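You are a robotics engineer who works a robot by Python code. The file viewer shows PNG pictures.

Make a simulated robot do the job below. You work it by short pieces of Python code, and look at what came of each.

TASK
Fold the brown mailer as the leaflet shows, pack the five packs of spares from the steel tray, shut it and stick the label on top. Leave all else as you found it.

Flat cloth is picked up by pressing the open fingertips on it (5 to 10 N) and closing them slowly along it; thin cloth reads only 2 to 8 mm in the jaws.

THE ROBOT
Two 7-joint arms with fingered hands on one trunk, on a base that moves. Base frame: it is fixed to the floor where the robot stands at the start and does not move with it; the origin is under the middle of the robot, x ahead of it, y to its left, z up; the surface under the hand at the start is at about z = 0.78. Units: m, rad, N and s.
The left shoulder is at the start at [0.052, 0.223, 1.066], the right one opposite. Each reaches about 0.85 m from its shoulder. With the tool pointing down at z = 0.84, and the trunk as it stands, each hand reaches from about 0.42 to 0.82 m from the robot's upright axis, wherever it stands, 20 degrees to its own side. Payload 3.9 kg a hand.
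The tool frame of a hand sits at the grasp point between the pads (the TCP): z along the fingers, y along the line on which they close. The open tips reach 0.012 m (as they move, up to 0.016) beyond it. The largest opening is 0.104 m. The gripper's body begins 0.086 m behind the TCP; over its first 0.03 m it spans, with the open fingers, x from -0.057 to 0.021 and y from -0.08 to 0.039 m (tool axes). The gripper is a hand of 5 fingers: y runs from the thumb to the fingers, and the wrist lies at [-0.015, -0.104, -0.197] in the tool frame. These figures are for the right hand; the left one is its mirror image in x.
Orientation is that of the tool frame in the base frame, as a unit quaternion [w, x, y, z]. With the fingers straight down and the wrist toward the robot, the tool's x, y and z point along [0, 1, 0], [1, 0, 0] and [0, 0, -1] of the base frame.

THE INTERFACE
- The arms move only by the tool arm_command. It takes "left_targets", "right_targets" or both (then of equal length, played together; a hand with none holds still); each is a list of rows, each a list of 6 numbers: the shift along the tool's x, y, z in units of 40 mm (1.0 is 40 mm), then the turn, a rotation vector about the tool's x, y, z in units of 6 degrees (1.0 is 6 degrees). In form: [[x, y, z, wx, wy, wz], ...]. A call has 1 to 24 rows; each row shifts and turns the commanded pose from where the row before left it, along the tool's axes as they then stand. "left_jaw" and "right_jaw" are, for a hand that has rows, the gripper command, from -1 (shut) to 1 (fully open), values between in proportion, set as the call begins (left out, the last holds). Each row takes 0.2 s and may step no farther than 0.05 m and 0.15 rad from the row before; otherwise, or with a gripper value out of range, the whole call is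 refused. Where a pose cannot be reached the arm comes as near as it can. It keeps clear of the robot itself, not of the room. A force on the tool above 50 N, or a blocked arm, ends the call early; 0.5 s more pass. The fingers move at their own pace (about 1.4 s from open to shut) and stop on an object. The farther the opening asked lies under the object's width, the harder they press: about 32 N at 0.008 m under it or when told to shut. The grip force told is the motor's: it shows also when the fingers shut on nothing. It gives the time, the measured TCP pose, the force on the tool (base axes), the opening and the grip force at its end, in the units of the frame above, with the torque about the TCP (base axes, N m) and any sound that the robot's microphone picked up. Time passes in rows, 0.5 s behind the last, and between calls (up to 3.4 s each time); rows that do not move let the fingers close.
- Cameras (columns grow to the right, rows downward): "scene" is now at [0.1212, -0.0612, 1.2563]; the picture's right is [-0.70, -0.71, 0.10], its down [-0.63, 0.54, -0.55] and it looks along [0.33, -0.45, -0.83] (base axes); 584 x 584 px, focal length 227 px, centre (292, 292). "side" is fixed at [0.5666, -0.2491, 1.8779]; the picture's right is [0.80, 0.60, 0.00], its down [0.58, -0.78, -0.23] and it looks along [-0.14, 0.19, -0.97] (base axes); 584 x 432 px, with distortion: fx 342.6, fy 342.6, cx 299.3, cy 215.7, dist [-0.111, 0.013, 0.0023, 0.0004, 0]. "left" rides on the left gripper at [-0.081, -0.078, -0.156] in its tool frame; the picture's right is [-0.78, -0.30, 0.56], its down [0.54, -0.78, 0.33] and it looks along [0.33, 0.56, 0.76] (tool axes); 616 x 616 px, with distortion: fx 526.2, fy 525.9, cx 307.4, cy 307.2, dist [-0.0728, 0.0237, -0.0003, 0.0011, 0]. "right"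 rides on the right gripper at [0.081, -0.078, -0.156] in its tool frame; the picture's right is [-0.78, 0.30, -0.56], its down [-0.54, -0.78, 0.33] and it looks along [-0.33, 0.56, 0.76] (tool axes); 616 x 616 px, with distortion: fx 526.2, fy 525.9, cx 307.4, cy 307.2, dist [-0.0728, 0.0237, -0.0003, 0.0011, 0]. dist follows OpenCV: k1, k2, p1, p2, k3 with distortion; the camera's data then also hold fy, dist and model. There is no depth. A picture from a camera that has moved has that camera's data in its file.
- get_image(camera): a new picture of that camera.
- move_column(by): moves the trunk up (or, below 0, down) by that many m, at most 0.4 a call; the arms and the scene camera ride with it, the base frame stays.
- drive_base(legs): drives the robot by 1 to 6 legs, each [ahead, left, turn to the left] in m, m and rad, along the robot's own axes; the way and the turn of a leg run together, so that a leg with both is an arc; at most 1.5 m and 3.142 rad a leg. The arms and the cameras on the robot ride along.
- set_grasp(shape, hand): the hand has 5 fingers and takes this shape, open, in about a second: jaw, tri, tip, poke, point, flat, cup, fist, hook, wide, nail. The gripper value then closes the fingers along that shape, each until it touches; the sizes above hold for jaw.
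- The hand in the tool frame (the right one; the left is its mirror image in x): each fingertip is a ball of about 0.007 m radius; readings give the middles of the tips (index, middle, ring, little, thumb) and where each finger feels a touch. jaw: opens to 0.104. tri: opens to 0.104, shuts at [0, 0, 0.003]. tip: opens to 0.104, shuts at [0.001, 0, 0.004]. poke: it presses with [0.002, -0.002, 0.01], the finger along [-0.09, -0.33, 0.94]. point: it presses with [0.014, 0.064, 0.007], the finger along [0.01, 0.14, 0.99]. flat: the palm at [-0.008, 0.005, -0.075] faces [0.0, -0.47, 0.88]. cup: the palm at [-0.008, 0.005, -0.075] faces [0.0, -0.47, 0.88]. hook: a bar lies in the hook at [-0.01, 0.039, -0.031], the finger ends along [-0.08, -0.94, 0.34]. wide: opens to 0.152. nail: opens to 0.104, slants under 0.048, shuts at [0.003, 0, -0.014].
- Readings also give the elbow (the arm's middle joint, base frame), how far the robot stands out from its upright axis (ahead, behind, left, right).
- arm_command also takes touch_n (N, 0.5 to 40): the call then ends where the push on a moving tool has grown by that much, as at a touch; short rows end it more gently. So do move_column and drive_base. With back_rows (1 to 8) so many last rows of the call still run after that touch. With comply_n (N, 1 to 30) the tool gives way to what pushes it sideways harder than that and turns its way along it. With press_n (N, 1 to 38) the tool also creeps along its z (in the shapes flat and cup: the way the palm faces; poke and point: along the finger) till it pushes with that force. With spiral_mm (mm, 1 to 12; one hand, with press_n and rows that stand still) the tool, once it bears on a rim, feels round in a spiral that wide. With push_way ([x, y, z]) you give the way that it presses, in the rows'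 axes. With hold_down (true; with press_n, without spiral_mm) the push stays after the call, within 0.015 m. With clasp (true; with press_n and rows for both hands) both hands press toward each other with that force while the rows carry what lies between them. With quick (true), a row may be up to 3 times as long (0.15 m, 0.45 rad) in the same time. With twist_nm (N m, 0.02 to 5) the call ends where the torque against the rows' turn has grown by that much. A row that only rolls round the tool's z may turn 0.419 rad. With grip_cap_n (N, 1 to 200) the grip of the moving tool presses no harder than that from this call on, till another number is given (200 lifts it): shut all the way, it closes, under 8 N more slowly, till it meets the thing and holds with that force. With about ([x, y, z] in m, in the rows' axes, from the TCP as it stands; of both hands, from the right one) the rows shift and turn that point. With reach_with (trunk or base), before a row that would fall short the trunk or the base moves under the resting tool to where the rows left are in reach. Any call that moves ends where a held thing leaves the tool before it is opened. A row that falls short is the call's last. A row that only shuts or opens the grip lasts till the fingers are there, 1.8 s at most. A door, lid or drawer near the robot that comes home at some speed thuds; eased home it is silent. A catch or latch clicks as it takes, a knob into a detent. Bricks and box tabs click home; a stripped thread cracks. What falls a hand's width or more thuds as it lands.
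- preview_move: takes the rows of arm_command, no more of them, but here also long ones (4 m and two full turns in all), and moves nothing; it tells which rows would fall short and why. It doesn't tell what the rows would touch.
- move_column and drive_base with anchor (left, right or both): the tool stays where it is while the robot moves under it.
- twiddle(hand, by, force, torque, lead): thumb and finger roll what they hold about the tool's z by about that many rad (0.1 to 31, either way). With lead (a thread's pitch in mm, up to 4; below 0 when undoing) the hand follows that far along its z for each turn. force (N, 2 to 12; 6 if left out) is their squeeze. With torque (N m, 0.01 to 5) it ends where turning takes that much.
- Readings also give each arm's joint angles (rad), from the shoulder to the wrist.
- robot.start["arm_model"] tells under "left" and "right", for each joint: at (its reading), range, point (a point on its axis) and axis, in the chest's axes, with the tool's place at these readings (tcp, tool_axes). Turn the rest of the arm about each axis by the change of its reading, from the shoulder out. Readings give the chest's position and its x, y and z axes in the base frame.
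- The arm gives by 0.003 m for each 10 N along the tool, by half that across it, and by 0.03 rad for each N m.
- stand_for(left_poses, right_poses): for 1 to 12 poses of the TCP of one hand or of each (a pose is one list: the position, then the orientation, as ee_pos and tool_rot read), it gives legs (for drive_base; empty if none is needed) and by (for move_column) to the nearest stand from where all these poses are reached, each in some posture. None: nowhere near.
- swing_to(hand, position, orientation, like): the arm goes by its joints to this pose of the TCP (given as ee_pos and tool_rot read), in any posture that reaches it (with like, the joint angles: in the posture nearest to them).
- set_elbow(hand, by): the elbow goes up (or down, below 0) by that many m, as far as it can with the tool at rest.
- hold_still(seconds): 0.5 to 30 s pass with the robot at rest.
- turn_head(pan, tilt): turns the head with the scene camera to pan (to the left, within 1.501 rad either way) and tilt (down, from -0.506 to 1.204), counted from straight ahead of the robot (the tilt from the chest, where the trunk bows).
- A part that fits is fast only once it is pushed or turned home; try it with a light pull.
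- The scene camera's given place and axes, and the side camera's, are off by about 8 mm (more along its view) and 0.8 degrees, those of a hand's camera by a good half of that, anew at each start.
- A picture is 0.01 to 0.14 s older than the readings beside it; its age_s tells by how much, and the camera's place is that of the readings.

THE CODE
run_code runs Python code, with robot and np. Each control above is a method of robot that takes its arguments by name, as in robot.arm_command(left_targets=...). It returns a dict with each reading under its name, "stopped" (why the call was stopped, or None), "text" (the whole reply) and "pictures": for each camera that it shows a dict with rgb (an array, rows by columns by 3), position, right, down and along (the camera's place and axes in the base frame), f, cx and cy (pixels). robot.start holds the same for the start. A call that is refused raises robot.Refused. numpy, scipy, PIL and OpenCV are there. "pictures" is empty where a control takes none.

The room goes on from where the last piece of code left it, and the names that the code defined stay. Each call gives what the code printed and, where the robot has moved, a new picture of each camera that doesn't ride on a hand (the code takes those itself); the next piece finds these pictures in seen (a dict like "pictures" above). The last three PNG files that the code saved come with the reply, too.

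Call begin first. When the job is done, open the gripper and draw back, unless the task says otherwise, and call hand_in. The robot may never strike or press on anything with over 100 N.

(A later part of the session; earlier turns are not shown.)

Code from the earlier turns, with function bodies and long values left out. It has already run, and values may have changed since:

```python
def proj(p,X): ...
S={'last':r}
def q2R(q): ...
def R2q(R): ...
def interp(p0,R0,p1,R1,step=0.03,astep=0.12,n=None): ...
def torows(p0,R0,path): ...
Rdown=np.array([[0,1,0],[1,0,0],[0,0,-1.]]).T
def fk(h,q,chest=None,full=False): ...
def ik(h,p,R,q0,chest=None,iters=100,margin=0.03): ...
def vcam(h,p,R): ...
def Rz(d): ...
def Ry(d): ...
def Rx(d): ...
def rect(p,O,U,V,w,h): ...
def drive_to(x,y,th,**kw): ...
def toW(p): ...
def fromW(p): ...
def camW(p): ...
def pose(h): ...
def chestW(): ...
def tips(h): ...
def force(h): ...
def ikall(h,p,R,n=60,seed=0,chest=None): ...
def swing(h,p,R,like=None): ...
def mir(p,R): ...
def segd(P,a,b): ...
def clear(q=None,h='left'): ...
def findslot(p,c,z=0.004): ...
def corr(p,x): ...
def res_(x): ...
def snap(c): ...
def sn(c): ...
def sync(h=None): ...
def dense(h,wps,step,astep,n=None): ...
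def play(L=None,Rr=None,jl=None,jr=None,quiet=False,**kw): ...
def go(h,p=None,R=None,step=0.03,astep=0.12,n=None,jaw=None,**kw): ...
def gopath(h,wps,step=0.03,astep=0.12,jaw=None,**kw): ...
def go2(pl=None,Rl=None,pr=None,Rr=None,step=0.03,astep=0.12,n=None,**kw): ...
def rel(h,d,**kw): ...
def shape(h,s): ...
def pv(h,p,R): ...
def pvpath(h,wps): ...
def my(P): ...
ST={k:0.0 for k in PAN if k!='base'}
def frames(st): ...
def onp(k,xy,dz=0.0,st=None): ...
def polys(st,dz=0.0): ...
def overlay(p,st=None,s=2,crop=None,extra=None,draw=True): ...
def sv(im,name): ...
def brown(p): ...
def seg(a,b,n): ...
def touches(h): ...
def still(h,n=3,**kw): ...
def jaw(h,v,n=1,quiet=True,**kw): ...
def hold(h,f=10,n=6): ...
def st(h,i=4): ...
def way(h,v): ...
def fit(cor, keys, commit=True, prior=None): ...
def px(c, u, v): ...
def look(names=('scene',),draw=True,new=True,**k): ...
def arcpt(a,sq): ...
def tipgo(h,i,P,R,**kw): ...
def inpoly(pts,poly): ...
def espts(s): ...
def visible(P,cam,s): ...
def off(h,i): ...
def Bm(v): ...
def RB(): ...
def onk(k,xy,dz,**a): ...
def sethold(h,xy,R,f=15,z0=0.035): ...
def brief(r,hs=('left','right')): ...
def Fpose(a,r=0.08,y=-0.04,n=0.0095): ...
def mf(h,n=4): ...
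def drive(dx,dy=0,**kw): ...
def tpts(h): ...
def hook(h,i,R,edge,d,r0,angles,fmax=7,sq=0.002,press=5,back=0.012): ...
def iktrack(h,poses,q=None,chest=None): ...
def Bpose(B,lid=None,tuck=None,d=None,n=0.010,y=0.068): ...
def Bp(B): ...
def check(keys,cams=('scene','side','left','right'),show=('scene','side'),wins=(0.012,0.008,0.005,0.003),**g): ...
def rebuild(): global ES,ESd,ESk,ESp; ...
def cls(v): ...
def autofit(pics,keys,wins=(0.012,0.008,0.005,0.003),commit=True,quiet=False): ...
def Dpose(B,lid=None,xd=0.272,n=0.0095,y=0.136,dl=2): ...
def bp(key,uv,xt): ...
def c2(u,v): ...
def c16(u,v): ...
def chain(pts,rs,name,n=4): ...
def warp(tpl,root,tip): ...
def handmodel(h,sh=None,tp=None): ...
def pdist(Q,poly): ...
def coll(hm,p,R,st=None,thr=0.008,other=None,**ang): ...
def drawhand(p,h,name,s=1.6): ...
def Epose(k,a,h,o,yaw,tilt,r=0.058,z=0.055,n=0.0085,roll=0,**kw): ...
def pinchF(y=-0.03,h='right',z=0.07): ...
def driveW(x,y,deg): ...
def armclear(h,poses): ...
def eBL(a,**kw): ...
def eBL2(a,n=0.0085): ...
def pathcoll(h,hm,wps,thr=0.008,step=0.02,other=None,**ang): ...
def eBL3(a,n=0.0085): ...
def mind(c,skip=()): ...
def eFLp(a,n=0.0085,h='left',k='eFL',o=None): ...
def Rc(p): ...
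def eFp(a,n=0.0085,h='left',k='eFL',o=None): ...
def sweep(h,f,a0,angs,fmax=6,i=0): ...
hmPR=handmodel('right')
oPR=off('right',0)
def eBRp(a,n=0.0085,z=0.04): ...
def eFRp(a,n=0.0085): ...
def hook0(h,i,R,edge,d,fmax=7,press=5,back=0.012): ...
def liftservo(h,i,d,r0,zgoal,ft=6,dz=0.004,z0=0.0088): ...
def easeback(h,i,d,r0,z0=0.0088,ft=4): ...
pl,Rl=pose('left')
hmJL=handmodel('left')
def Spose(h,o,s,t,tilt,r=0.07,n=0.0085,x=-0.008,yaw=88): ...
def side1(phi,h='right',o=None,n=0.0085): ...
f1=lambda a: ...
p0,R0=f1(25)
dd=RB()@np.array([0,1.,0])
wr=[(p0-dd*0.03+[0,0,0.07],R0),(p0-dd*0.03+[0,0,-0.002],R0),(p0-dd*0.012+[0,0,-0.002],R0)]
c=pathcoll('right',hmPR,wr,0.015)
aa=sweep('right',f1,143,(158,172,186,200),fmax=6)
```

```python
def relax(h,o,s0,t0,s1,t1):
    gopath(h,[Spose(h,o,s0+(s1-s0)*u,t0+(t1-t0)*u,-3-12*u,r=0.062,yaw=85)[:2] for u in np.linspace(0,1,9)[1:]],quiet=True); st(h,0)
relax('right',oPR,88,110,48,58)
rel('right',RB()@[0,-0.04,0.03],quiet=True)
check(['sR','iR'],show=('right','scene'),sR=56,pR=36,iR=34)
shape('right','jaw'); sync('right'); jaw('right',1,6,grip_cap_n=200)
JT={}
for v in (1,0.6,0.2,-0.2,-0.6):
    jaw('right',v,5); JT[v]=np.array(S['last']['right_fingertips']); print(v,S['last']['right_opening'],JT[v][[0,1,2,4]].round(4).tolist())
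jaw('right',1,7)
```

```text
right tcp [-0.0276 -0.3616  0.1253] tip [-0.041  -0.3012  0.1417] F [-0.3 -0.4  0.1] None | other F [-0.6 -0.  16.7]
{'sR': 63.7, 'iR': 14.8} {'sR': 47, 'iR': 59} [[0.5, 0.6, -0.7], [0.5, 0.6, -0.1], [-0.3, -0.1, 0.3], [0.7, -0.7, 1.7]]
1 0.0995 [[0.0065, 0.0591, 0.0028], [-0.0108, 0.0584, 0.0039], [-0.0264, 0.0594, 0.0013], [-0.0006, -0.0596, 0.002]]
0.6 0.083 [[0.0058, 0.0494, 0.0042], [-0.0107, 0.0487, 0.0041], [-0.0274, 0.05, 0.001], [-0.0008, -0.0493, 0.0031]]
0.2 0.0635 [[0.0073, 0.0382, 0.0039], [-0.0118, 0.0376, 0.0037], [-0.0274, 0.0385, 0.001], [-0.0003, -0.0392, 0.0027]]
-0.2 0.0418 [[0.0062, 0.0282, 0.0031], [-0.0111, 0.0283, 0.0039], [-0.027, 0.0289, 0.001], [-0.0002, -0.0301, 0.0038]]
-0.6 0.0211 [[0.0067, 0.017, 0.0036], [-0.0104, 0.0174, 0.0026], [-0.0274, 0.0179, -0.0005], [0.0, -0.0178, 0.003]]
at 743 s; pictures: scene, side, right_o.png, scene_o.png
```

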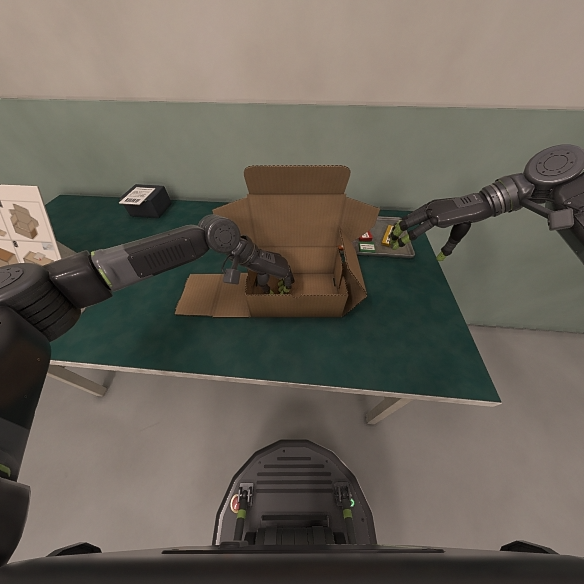

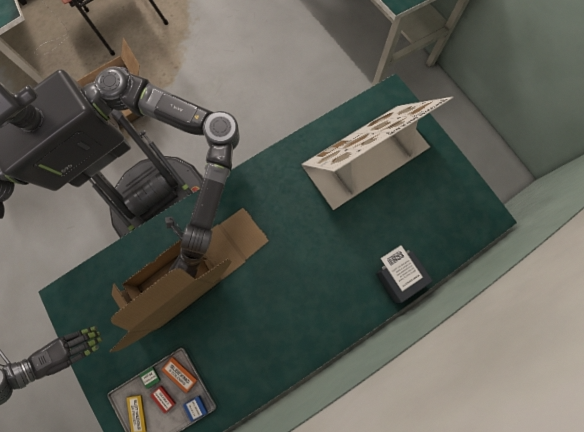

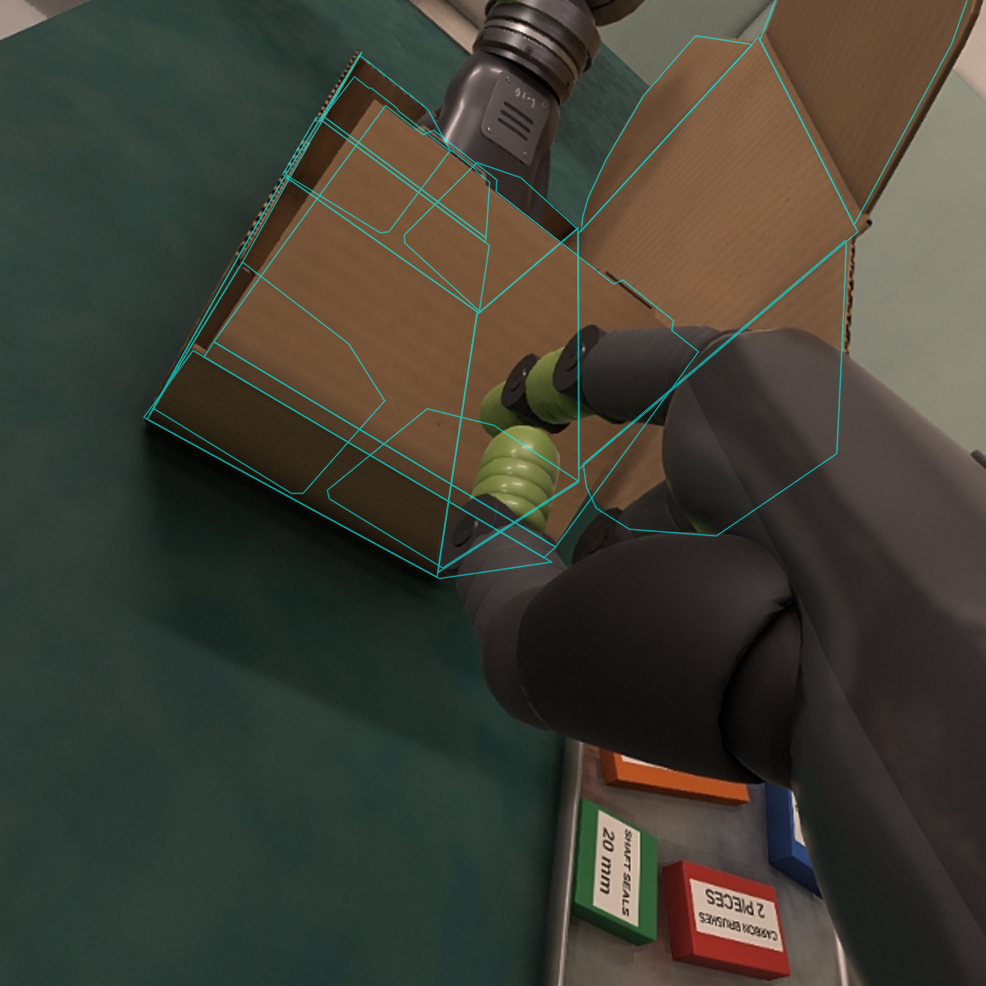

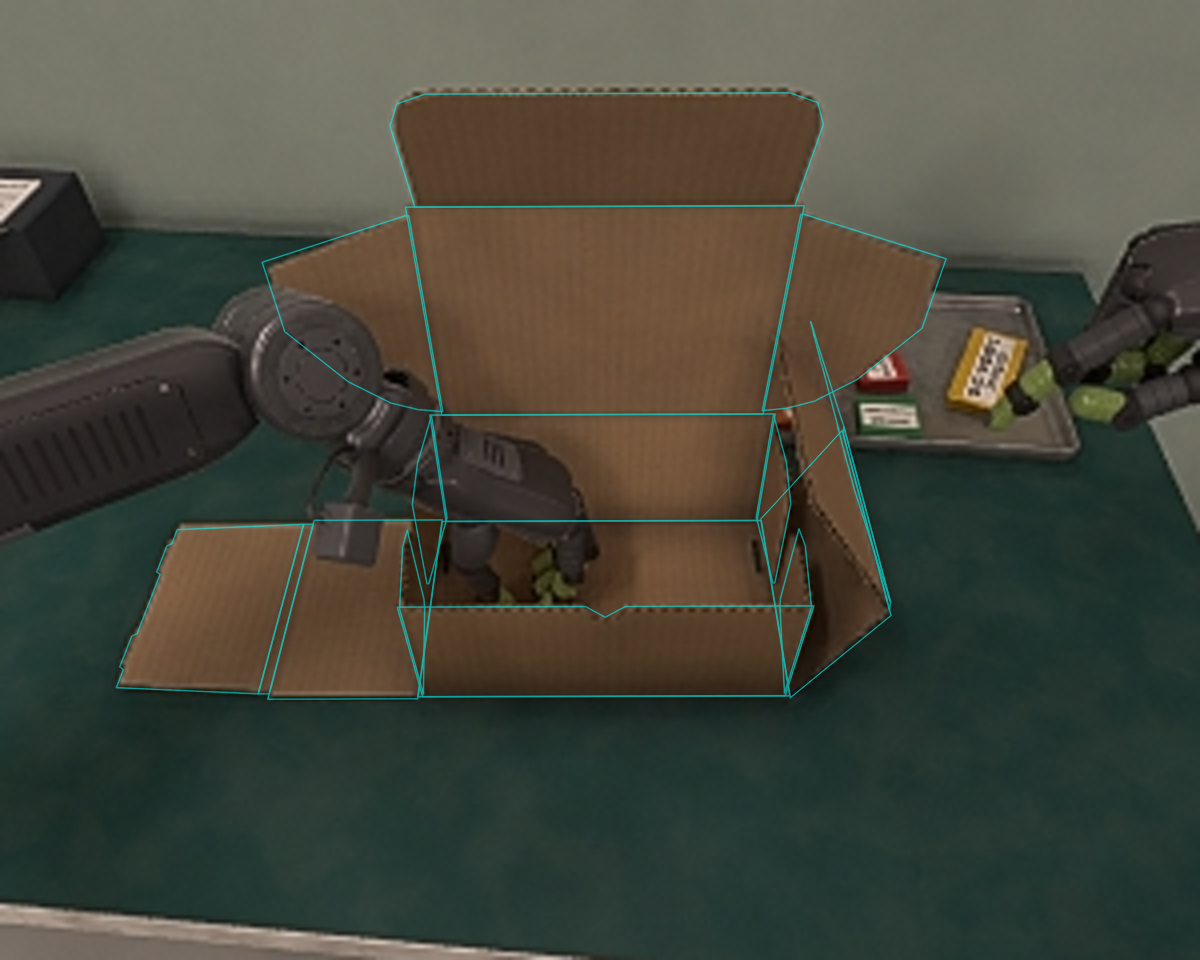

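```python
def jawtips(v):
    y=0.0068+0.0262*(v+1)
    return np.array([[0.0062,y,0.0037],[-0.011,y,0.0037],[-0.0272,y+0.0007,0.0007],[-0.0425,y+0.001-0.003*(v+1)/2,-0.012-0.0035*(v+1)],[0,-y-0.001,0.003]])
def side2(phi,h='right',n=0.0085,x0=-0.006,dy=0.0):
    sd='R' if h=='right' else 'L'; sg=-1 if h=='right' else 1
    s=np.interp(phi,[120,128,165,280],[58,63,90,90]); t=phi-s
    ang={'s'+sd:s,'p'+sd:t*0.5,'i'+sd:t*0.5}
    r=np.interp(phi,[128,200,270],[0.066,0.062,0.056])
    T0=frames(ST)['base']; Pf=T0[0].T@(onk('i'+sd,(x0,sg*(0.22+r)),-n,**ang)-T0[1]); yf=sg*Pf[1]   # outward coordinate
    tilt=np.interp(phi,[128,185,215,270],[-25,-17,-2,0]); yt=0.1277+np.interp(phi,[170,190],[0.004,0])
    D=(yt-yf)/np.cos(np.radians(tilt))
    if phi<172: D=0.088
    v=float(np.clip((D-0.001-2*0.0068)/(2*0.0262)-1,-1,1))
    R=RB()@Rz(-sg*90)@Ry(tilt)@Rdown; tp=jawtips(v)
    P=Bm((x0,sg*(yf+dy),Pf[2]))
    return P-R@np.array([0,tp[0][1],tp[0][2]]),R,v,ang
ST.update(sR=63,pR=33,iR=32)
for phi in (128,145,165,175,185,200,215,230,245,260,270):
    p,R,v,ang=side2(phi); hm=handmodel('right','jaw',jawtips(v))
    print(phi,p.round(3),round(v,2),[c for c in coll(hm,p,R,thr=0.005,other=(hmJL,pl,Rl),**ang) if not(c[1].endswith('_tip') and -1<c[2])])
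armclear('right',[side2(a)[:2] for a in (128,165,200,230,270)])
```

```text
128 [-0.04  -0.293  0.135] 0.4 [('iR', 'index', 2.4), ('iR', 'middle', 2.3), ('iR', 'ring', 4.9)]
145 [-0.043 -0.258  0.131] 0.4 [('iR', 'index', 3.0), ('iR', 'middle', 2.8)]
165 [-0.046 -0.222  0.116] 0.4 [('iR', 'index', 3.3), ('iR', 'middle', 3.2)]
175 [-0.046 -0.217  0.106] 0.33 [('iR', 'index', 3.4), ('iR', 'middle', 3.3)]
185 [-0.046 -0.215  0.096] 0.3 [('eFR', 'thumb', 2.8), ('sR', 'thumb', 4.1), ('iR', 'index', 3.4), ('iR', 'middle', 3.3)]
200 [-0.046 -0.215  0.085] 0.2 [('eFR', 'thumb', 0.3), ('eFR', 'thumb_tip', -1.9), ('sR', 'thumb', 2.5), ('iR', 'index', 3.3), ('iR', 'middle', 3.3)]
215 [-0.046 -0.217  0.074] 0.07 [('eFR', 'thumb', -0.3), ('eFR', 'thumb_tip', -2.0), ('sR', 'thumb', 1.9), ('iR', 'index', 3.2), ('iR', 'middle', 3.2)]
230 [-0.046 -0.222  0.062] -0.11 [('eFR', 'thumb', -0.1), ('eFR', 'thumb_tip', -2.0), ('sR', 'thumb', 2.1), ('iR', 'index', 3.0), ('iR', 'middle', 3.0)]
245 [-0.045 -0.228  0.052] -0.35 [('eFR', 'thumb', 0.2), ('eFR', 'thumb_tip', -2.0), ('sR', 'thumb', 2.4), ('iR', 'index', 2.7), ('iR', 'middle', 2.8), ('iR', 'ring', 4.5)]
260 [-0.045 -0.235  0.046] -0.61 [('eFR', 'thumb', 0.5), ('eFR', 'thumb_tip', -2.0), ('sR', 'thumb', 2.7), ('iR', 'index', 2.4), ('iR', 'middle', 2.4), ('iR', 'ring', 3.4)]
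270 [-0.044 -0.24   0.044] -0.8 [('eFR', 'thumb', 0.7), ('eFR', 'thumb_tip', -2.0), ('sR', 'thumb', 2.9), ('iR', 'index', 2.1), ('iR', 'little', 2.3), ('iR', 'middle', 2.2), ('iR', 'ring', 2.7)]
err mm, margin, leaflet [(np.float64(0.0), 0.64, 0), (np.float64(0.0), 0.79, 0), (np.float64(0.1), 0.79, 0), (np.float64(0.0), 0.76, 0), (np.float64(0.0), 0.76, 0)]
at 743 s; pictures: none, as the robot has not moved
```

```python
def roll(h,phis,fmax=7,**kw):
    for phi in phis:
        p,R,v,ang=side2(phi,h,**kw)
        go(h,p,R,n=4,jaw=v,quiet=True)
        F=force(h); print(phi,'op %.4f g %.1f F'%(S['last'][h+'_opening'],S['last'][h+'_finger_force']),(RB().T@F).round(1),[k for k in range(5) if tpts(h)[k] is not None],'other',force('left' if h=='right' else 'right').round(1),[l for l in S['last']['text'].split('\n') if 'sound' in l.lower() or 'click' in l.lower()])
        if np.linalg.norm(F)>fmax or S['bad']: print('STOP'); break
    return phi
p,R,v,ang=side2(128,n=0.03); jaw('right',v,4)
print(pathcoll('right',handmodel('right'),[(p,R)],0.012))
go('right',p,R,quiet=True)
aa=roll('right',(128,140,152,165,175,185,195,205,215,223,230))
check(['sR','iR'],show=('right','scene','left'),**side2(aa)[3])
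```

```text
{}
128 op 0.0713 g 0.0 F [-0.8 -0.3 -0.4] [0] other [-0.7  0.5 16.4] []
140 op 0.0714 g 0.0 F [ 0.9 -0.3  0.4] [] other [-1.3 -0.  17.3] []
152 op 0.0713 g 0.1 F [ 0.3 -0.2  0.7] [1] other [-0.6  0.9 16.8] []
165 op 0.0714 g 0.0 F [-0.4 -0.6  0. ] [1] other [ 1.3  0.2 15.7] []
175 op 0.0691 g 0.0 F [-0.3 -0.5  1.2] [1] other [ 0.5 -0.2 16.5] []
185 op 0.0680 g 0.1 F [1.2 0.  0.6] [1] other [ 0.  -0.4 15.6] []
195 op 0.0579 g 1.1 F [-0.1 -3.2  1.9] [1, 4] other [ 0.5 -1.4 15.8] []
205 op 0.0606 g 0.1 F [-0.5 -1.3  1.4] [1, 4] other [ 0.2  1.3 17.1] []
215 op 0.0457 g 1.3 F [-0.3 -3.   3.8] [0, 1, 4] other [ 0.8  1.7 16.4] []
223 op 0.0509 g 0.1 F [-0.4  1.1  2.6] [0] other [-0.3  5.7 17.3] []
230 op 0.0443 g 0.7 F [-0.3 -0.3  0.7] [0, 2, 4] other [-0.7  2.5 16.7] []
{'sR': 91.1, 'iR': 66.9} {'sR': 41, 'iR': 43} [[0.2, 1.9, -0.5], [0.2, 0.8, 0.0], [-0.5, 0.6, -0.3], [1.0, 0.7, 0.6]]
at 763 s; pictures: scene, side, right_o.png, scene_o.png, left_o.png
```

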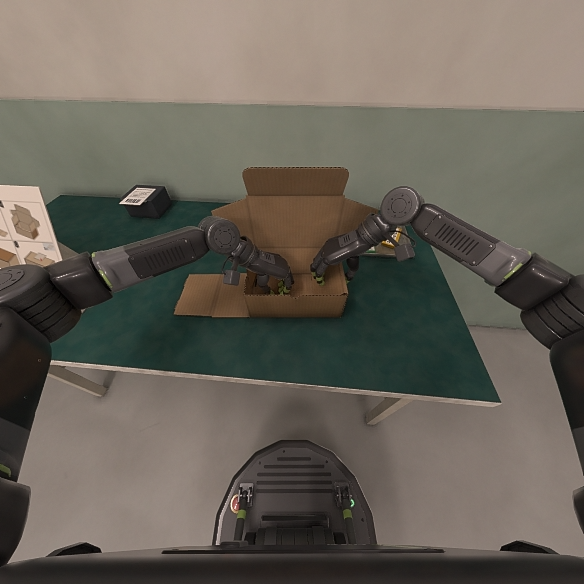

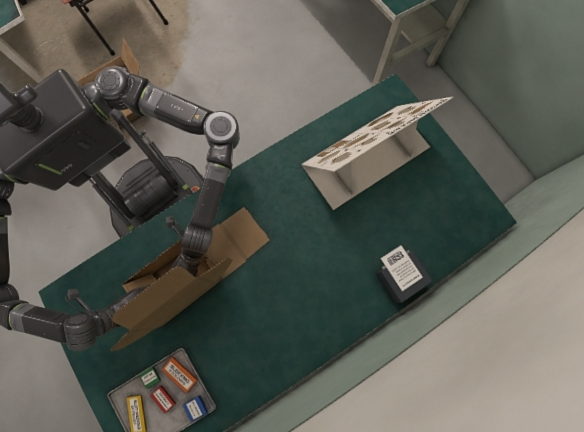

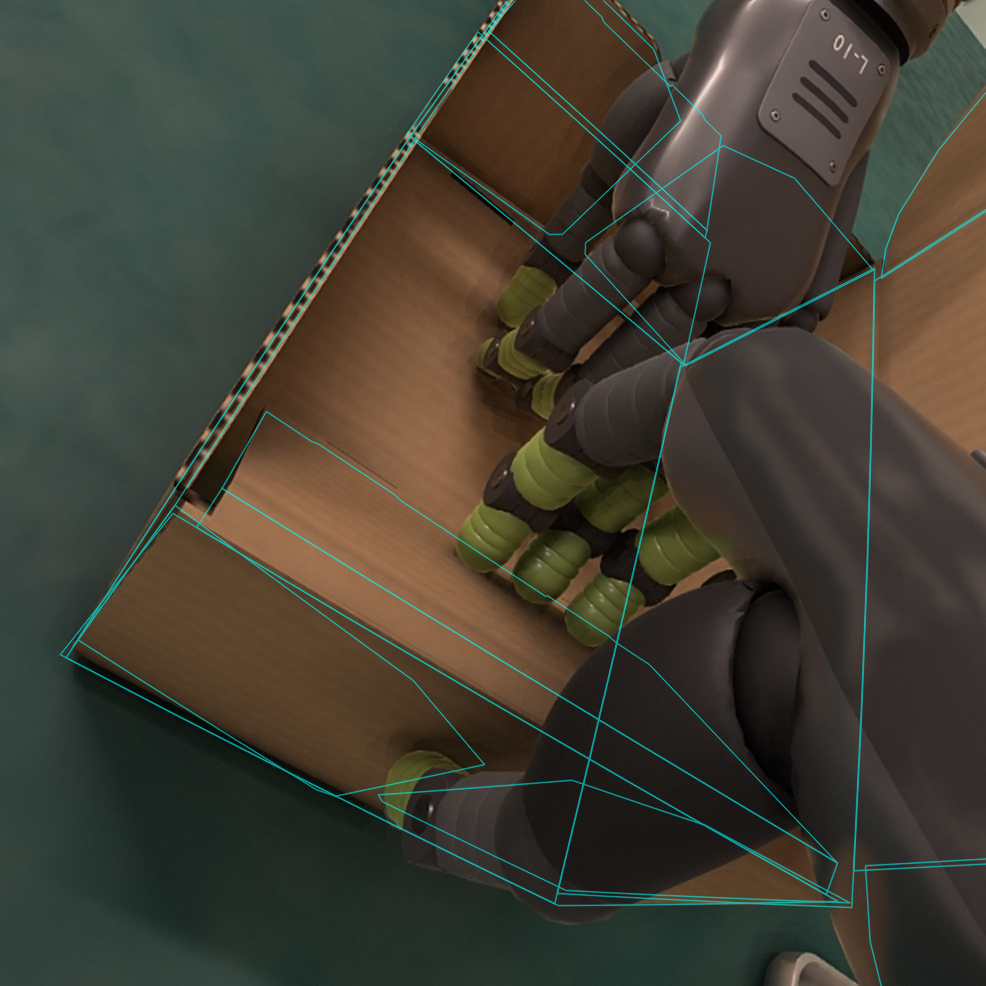

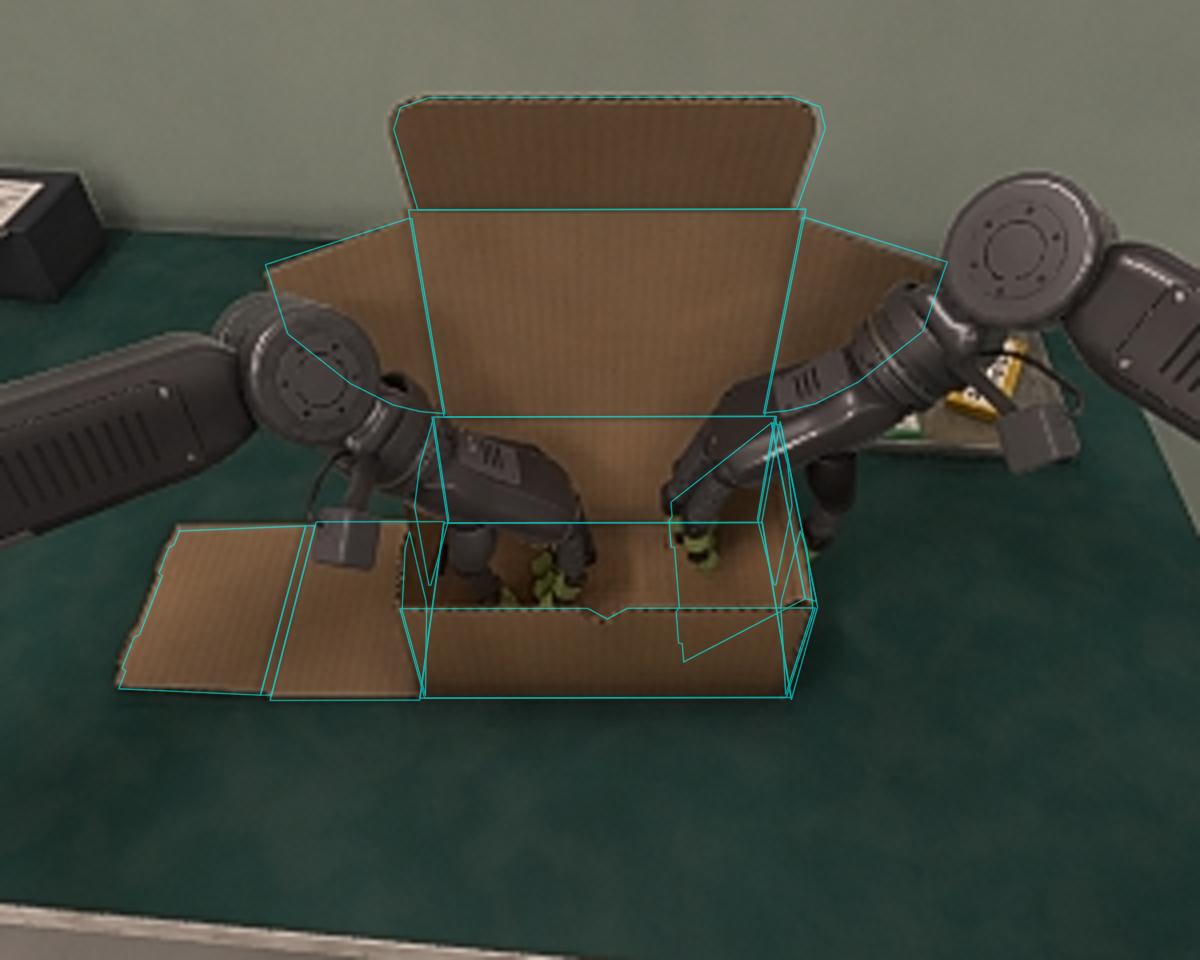

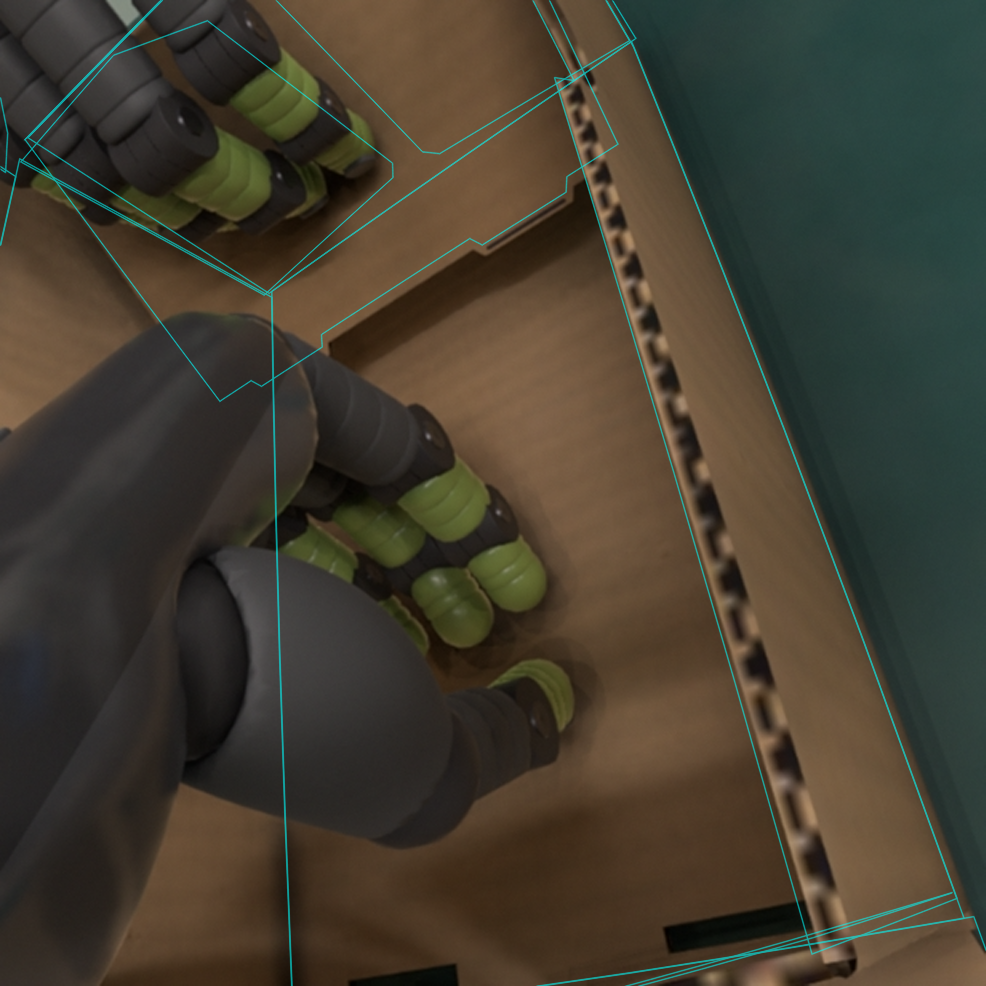

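```python
check(['x','y','yaw','sR','iR','F'],show=('scene',),y=ST['y']+0.002)
print(S['last']['right_fingertips'])
aa=roll('right',(240,250,258,265))
check(['x','y','yaw','sR','iR'],show=('right','left'),**side2(aa)[3])
```

```text
{'x': -0.0474, 'y': -0.121, 'yaw': 4.6, 'sR': 89.3, 'iR': 68.4, 'F': 88.2} {'sR': 42, 'iR': 42, 'F': 142} [[-0.0, -0.1, -1.1], [-0.2, 0.0, 0.3], [-0.9, 0.2, -0.4], [1.2, -0.1, -0.3]]
[[0.0057, 0.0288, 0.0029], [-0.0115, 0.0299, 0.0032], [-0.0272, 0.025, 0.0001], [-0.0428, 0.0275, -0.0122], [0.0008, -0.0291, 0.0037]]
240 op 0.0362 g 2.4 F [ 0.4 -3.5  3.6] [0, 4] other [-0.2 -0.8 14.8] []
250 op 0.0274 g 2.4 F [-0.5 -3.8  4.6] [0, 2, 4] other [-0.2 -3.1 17.1] []
258 op 0.0242 g 7.2 F [-0.1 -3.4  2.8] [0, 2, 4] other [-0.5 -0.3 16.3] []
265 op 0.0181 g 7.9 F [ 2.  -3.6  4.5] [0, 2, 4] other [-0.5 -1.9 16.7] []
{'x': -0.0479, 'y': -0.121, 'yaw': 4.6, 'sR': 90.0, 'iR': 85.5} {'sR': 32, 'iR': 43} [[0.1, 0.3, -1.5], [-0.3, -0.2, 0.4], [-0.8, -0.2, 0.2], [0.9, 0.1, -0.6]]
at 769 s; pictures: scene, side, scene_o.png, right_o.png, left_o.png
```

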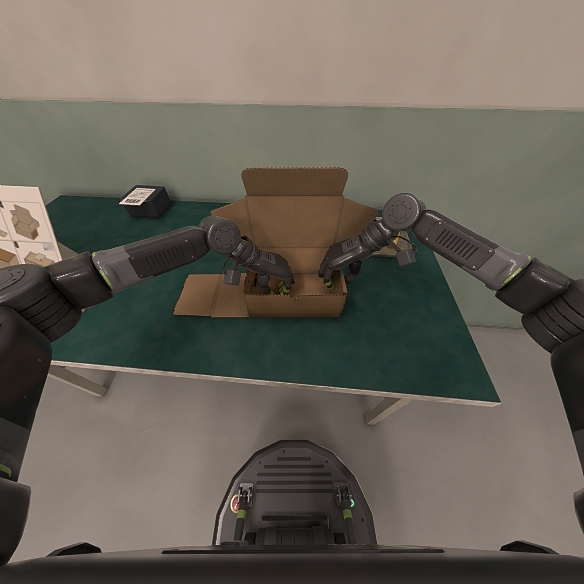

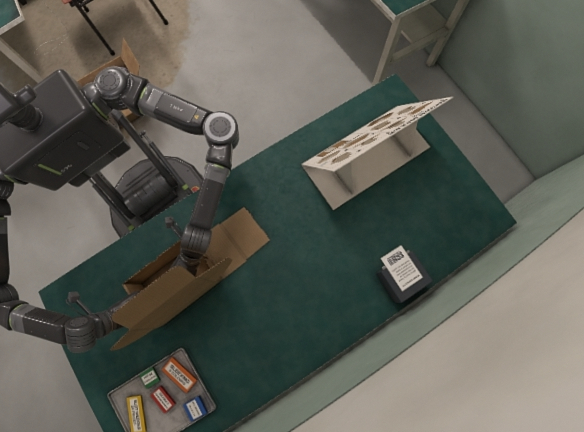

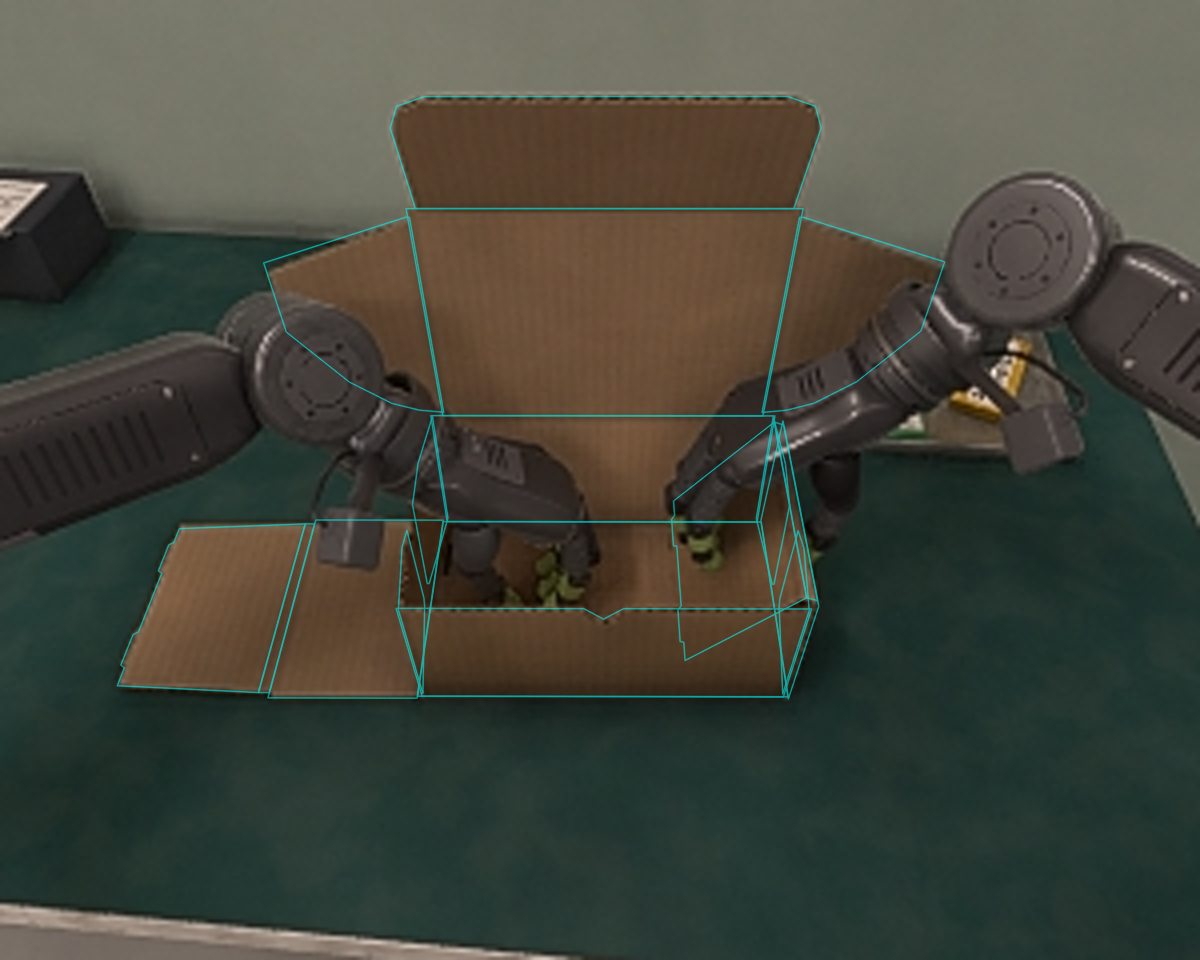

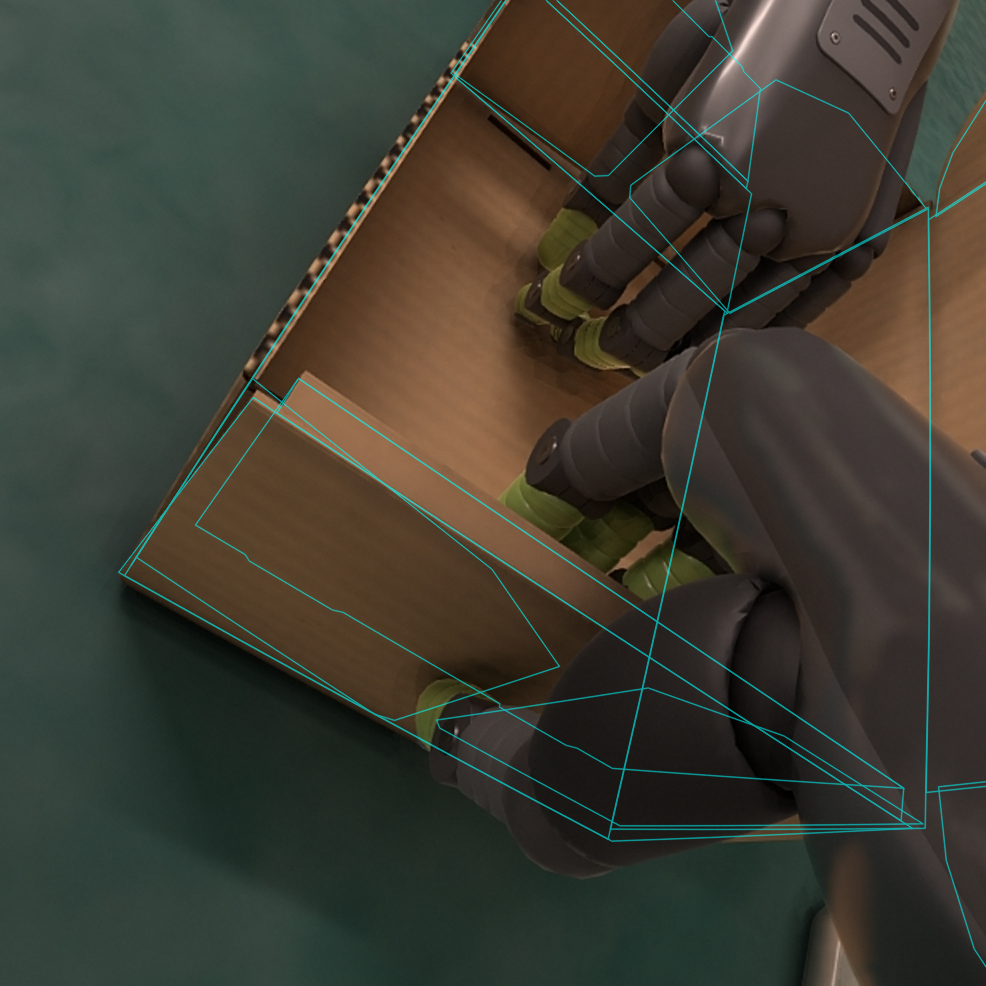

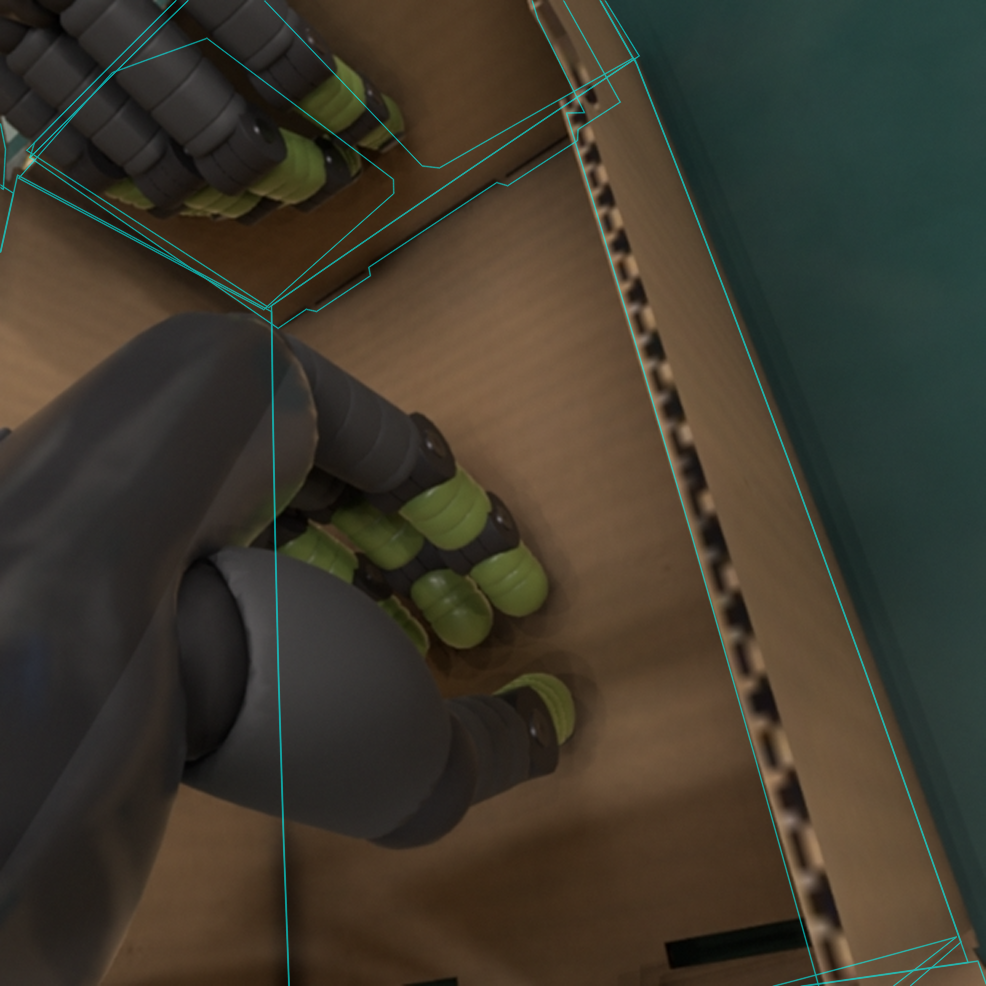

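```python
p,R,v,ang=side2(270,dy=0.001)
r=go('right',p+[0,0,0.002],R,n=8,jaw=-1,grip_cap_n=20); st('right',0); print(S['last']['right_fingertips'])
check(['x','y','yaw','sR','iR','B','lid'],show=('right','left','scene'),sR=90,pR=90,iR=89,B=87)
```

```text
t=771.3 | right p=[-0.0435 -0.2366  0.0478] F=[ 2.2 -3.2  1.2] op=0.0161 g=20.5 el=[-0.24 -0.55  0.22]
right tcp [-0.0435 -0.2366  0.0478] tip [-0.0497 -0.2253  0.0447] F [ 2.2 -3.2  1.2] right_touch: [[0.0046, 0.0078, 0.0029], [-0.0105, 0.0065, 0.0031], [-0.026, 0.007, -0.0003], -, [0.0005, -0.0058, 0.0014]] | other F [ 1.  -3.2 14.3]
[[0.0052, 0.0118, 0.0032], [-0.011, 0.0132, 0.0026], [-0.0275, 0.0118, 0.0002], [-0.042, 0.0141, -0.0121], [-0.0006, -0.0115, 0.0002]]
{'x': -0.048, 'y': -0.1213, 'yaw': 4.6, 'sR': 89.7, 'iR': 85.7, 'B': 84.8, 'lid': 8.3} {'sR': 35, 'iR': 39, 'B': 47, 'lid': 44} [[0.2, 0.3, -0.4], [0.3, 0.1, 0.2], [-1.0, -0.2, 0.2], [0.5, -0.1, -0.7]]
at 771 s; pictures: scene, side, right_o.png, left_o.png, scene_o.png
```

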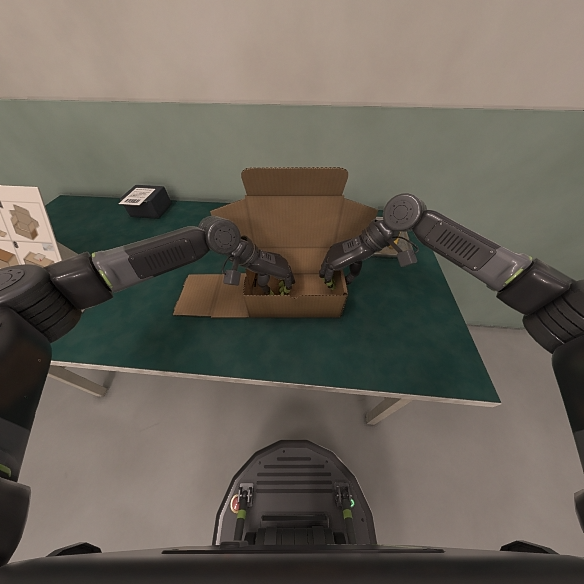

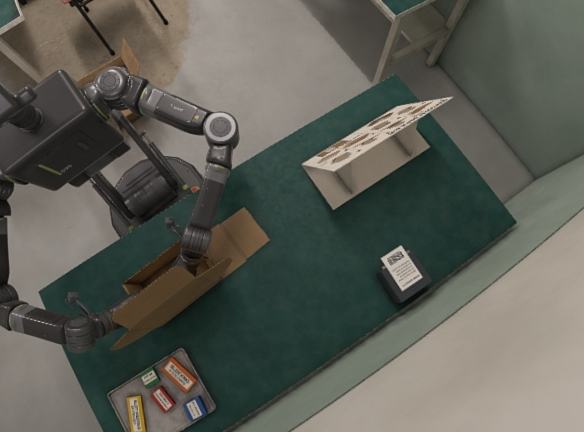

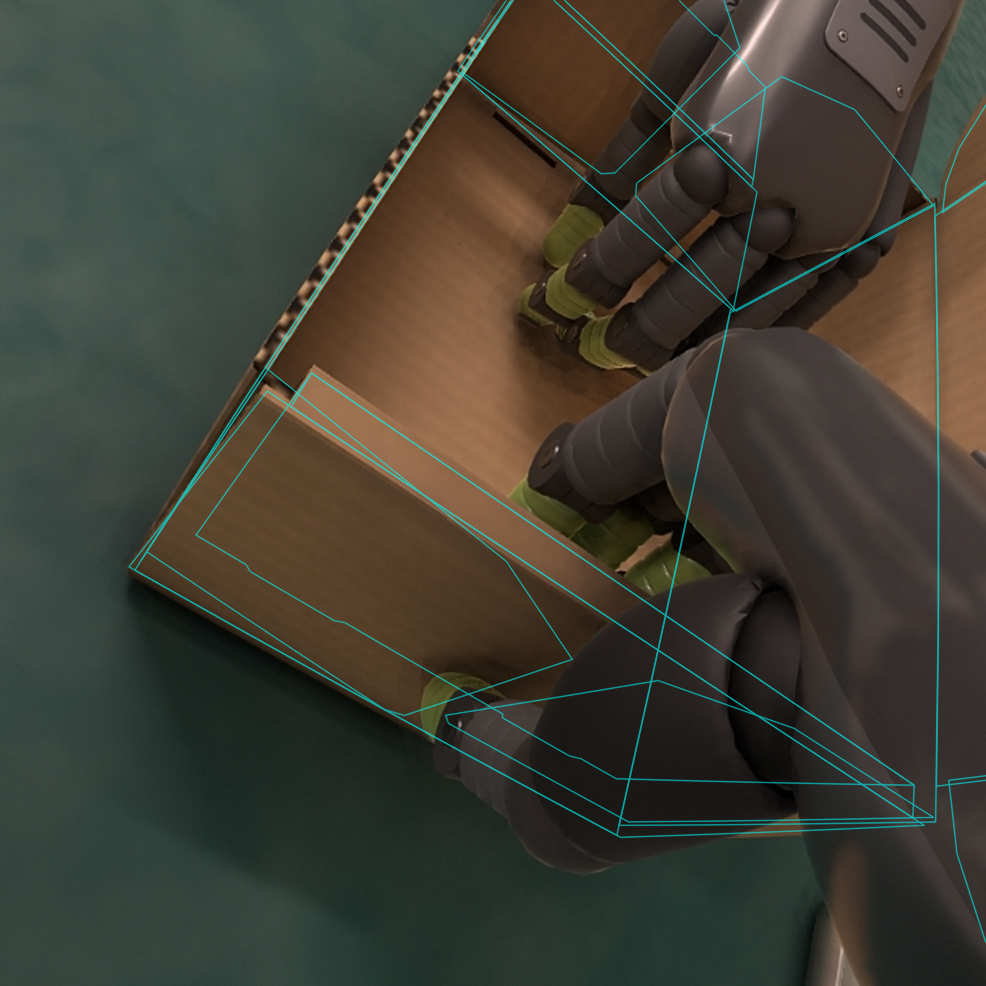

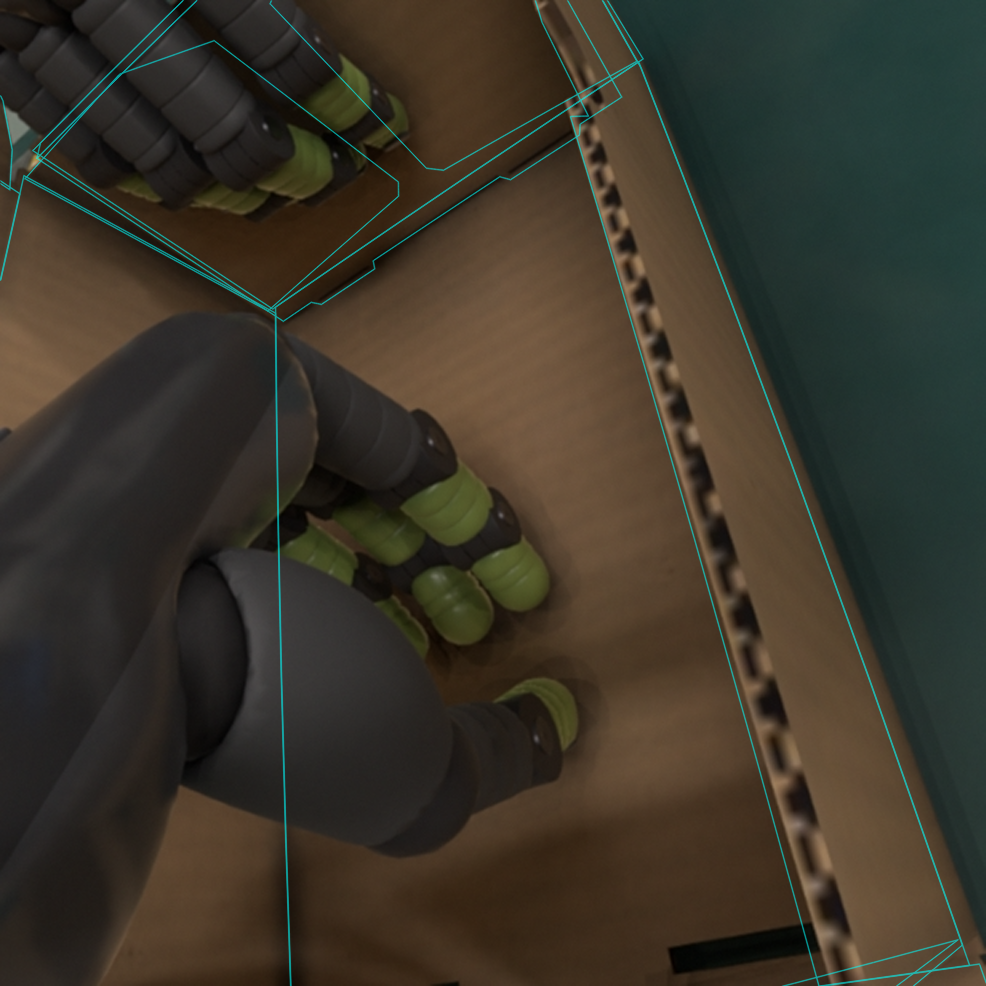

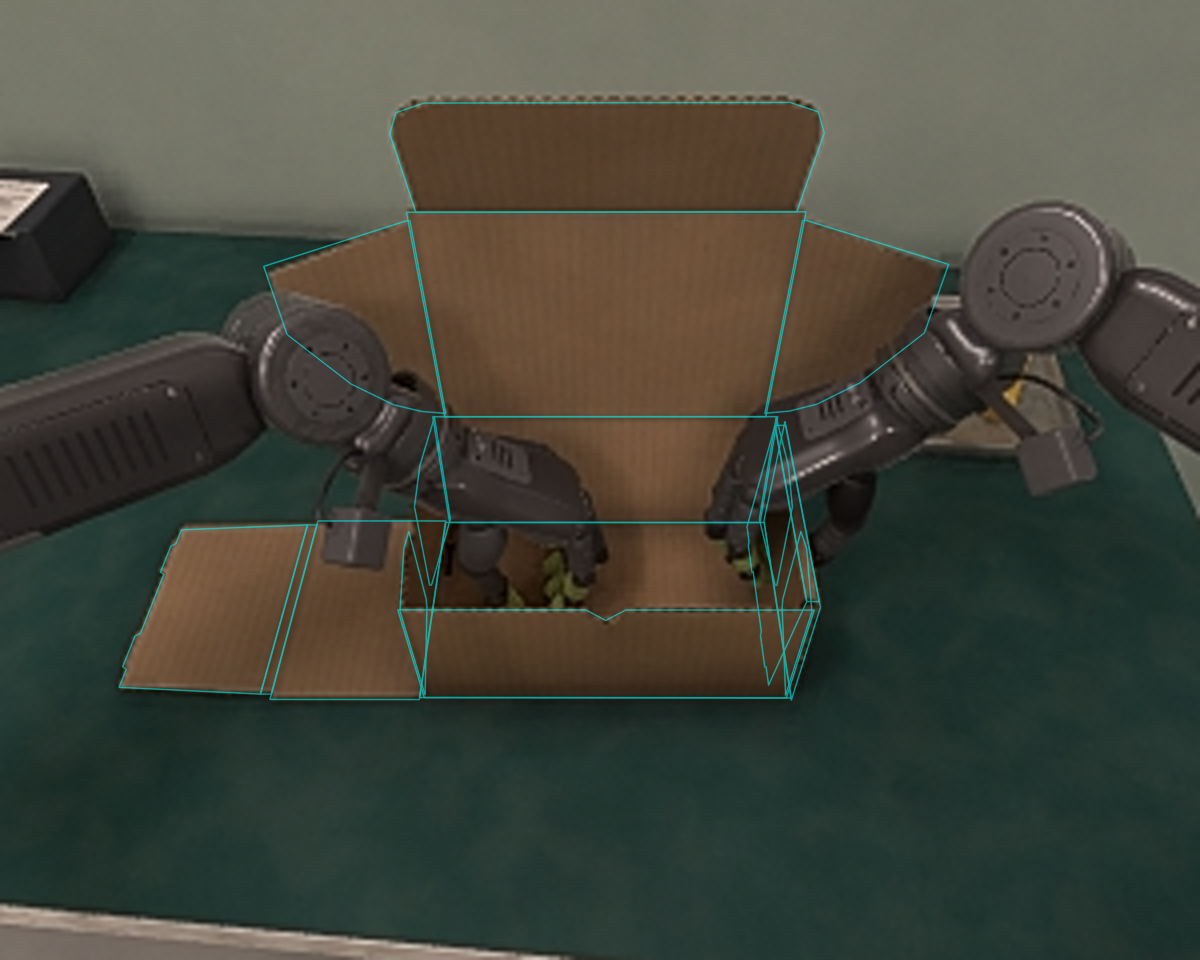

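```python
from PIL import Image
def crop(c,P,half=70,sc=6,name='z.png',gain=1.0,new=False):
    if new: S[c]=snap(c)
    uv=np.array(proj(S[c],np.array([P])))[0]; u,v=int(uv[0]),int(uv[1])
    im=Image.fromarray(np.clip(S[c]['rgb'].astype(float)*gain,0,255).astype('uint8')).crop((u-half,v-half,u+half,v+half)).resize((2*half*sc,2*half*sc),Image.BICUBIC); im.save(name); return uv
print(crop('left',Bm((0,-0.105,0.01)),half=120,sc=4,name='z1.png',gain=2.2))
r=still('right',8,jr=-1,grip_cap_n=200); st('right',0); print(S['last']['right_fingertips'])
print(crop('left',Bm((0,-0.105,0.01)),half=120,sc=4,name='z2.png',gain=2.2,new=True))
```

```text
[264.2731 130.3069]
t=773.4 | right p=[-0.0448 -0.2368  0.0462] F=[ 2.5 -5.9  0.4] op=0.0111 g=32.1 el=[-0.24 -0.54  0.22]
right tcp [-0.0448 -0.2368  0.0462] tip [-0.0521 -0.2282  0.0443] F [ 2.5 -5.9  0.4] right_touch: [[0.0063, 0.0055, 0.0021], [-0.0099, 0.0048, 0.0004], [-0.0266, 0.0046, -0.001], -, [0.0005, -0.0035, 0.001]] | other F [-0.1 -1.2 16.9]
[[0.0065, 0.0092, 0.0019], [-0.01, 0.0107, 0.0007], [-0.0266, 0.0106, -0.0009], [-0.0431, 0.0113, -0.0121], [0.0003, -0.0092, 0.0012]]
[262.066  125.1774]
at 773 s; pictures: scene, side, z1.png, z2.png
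```

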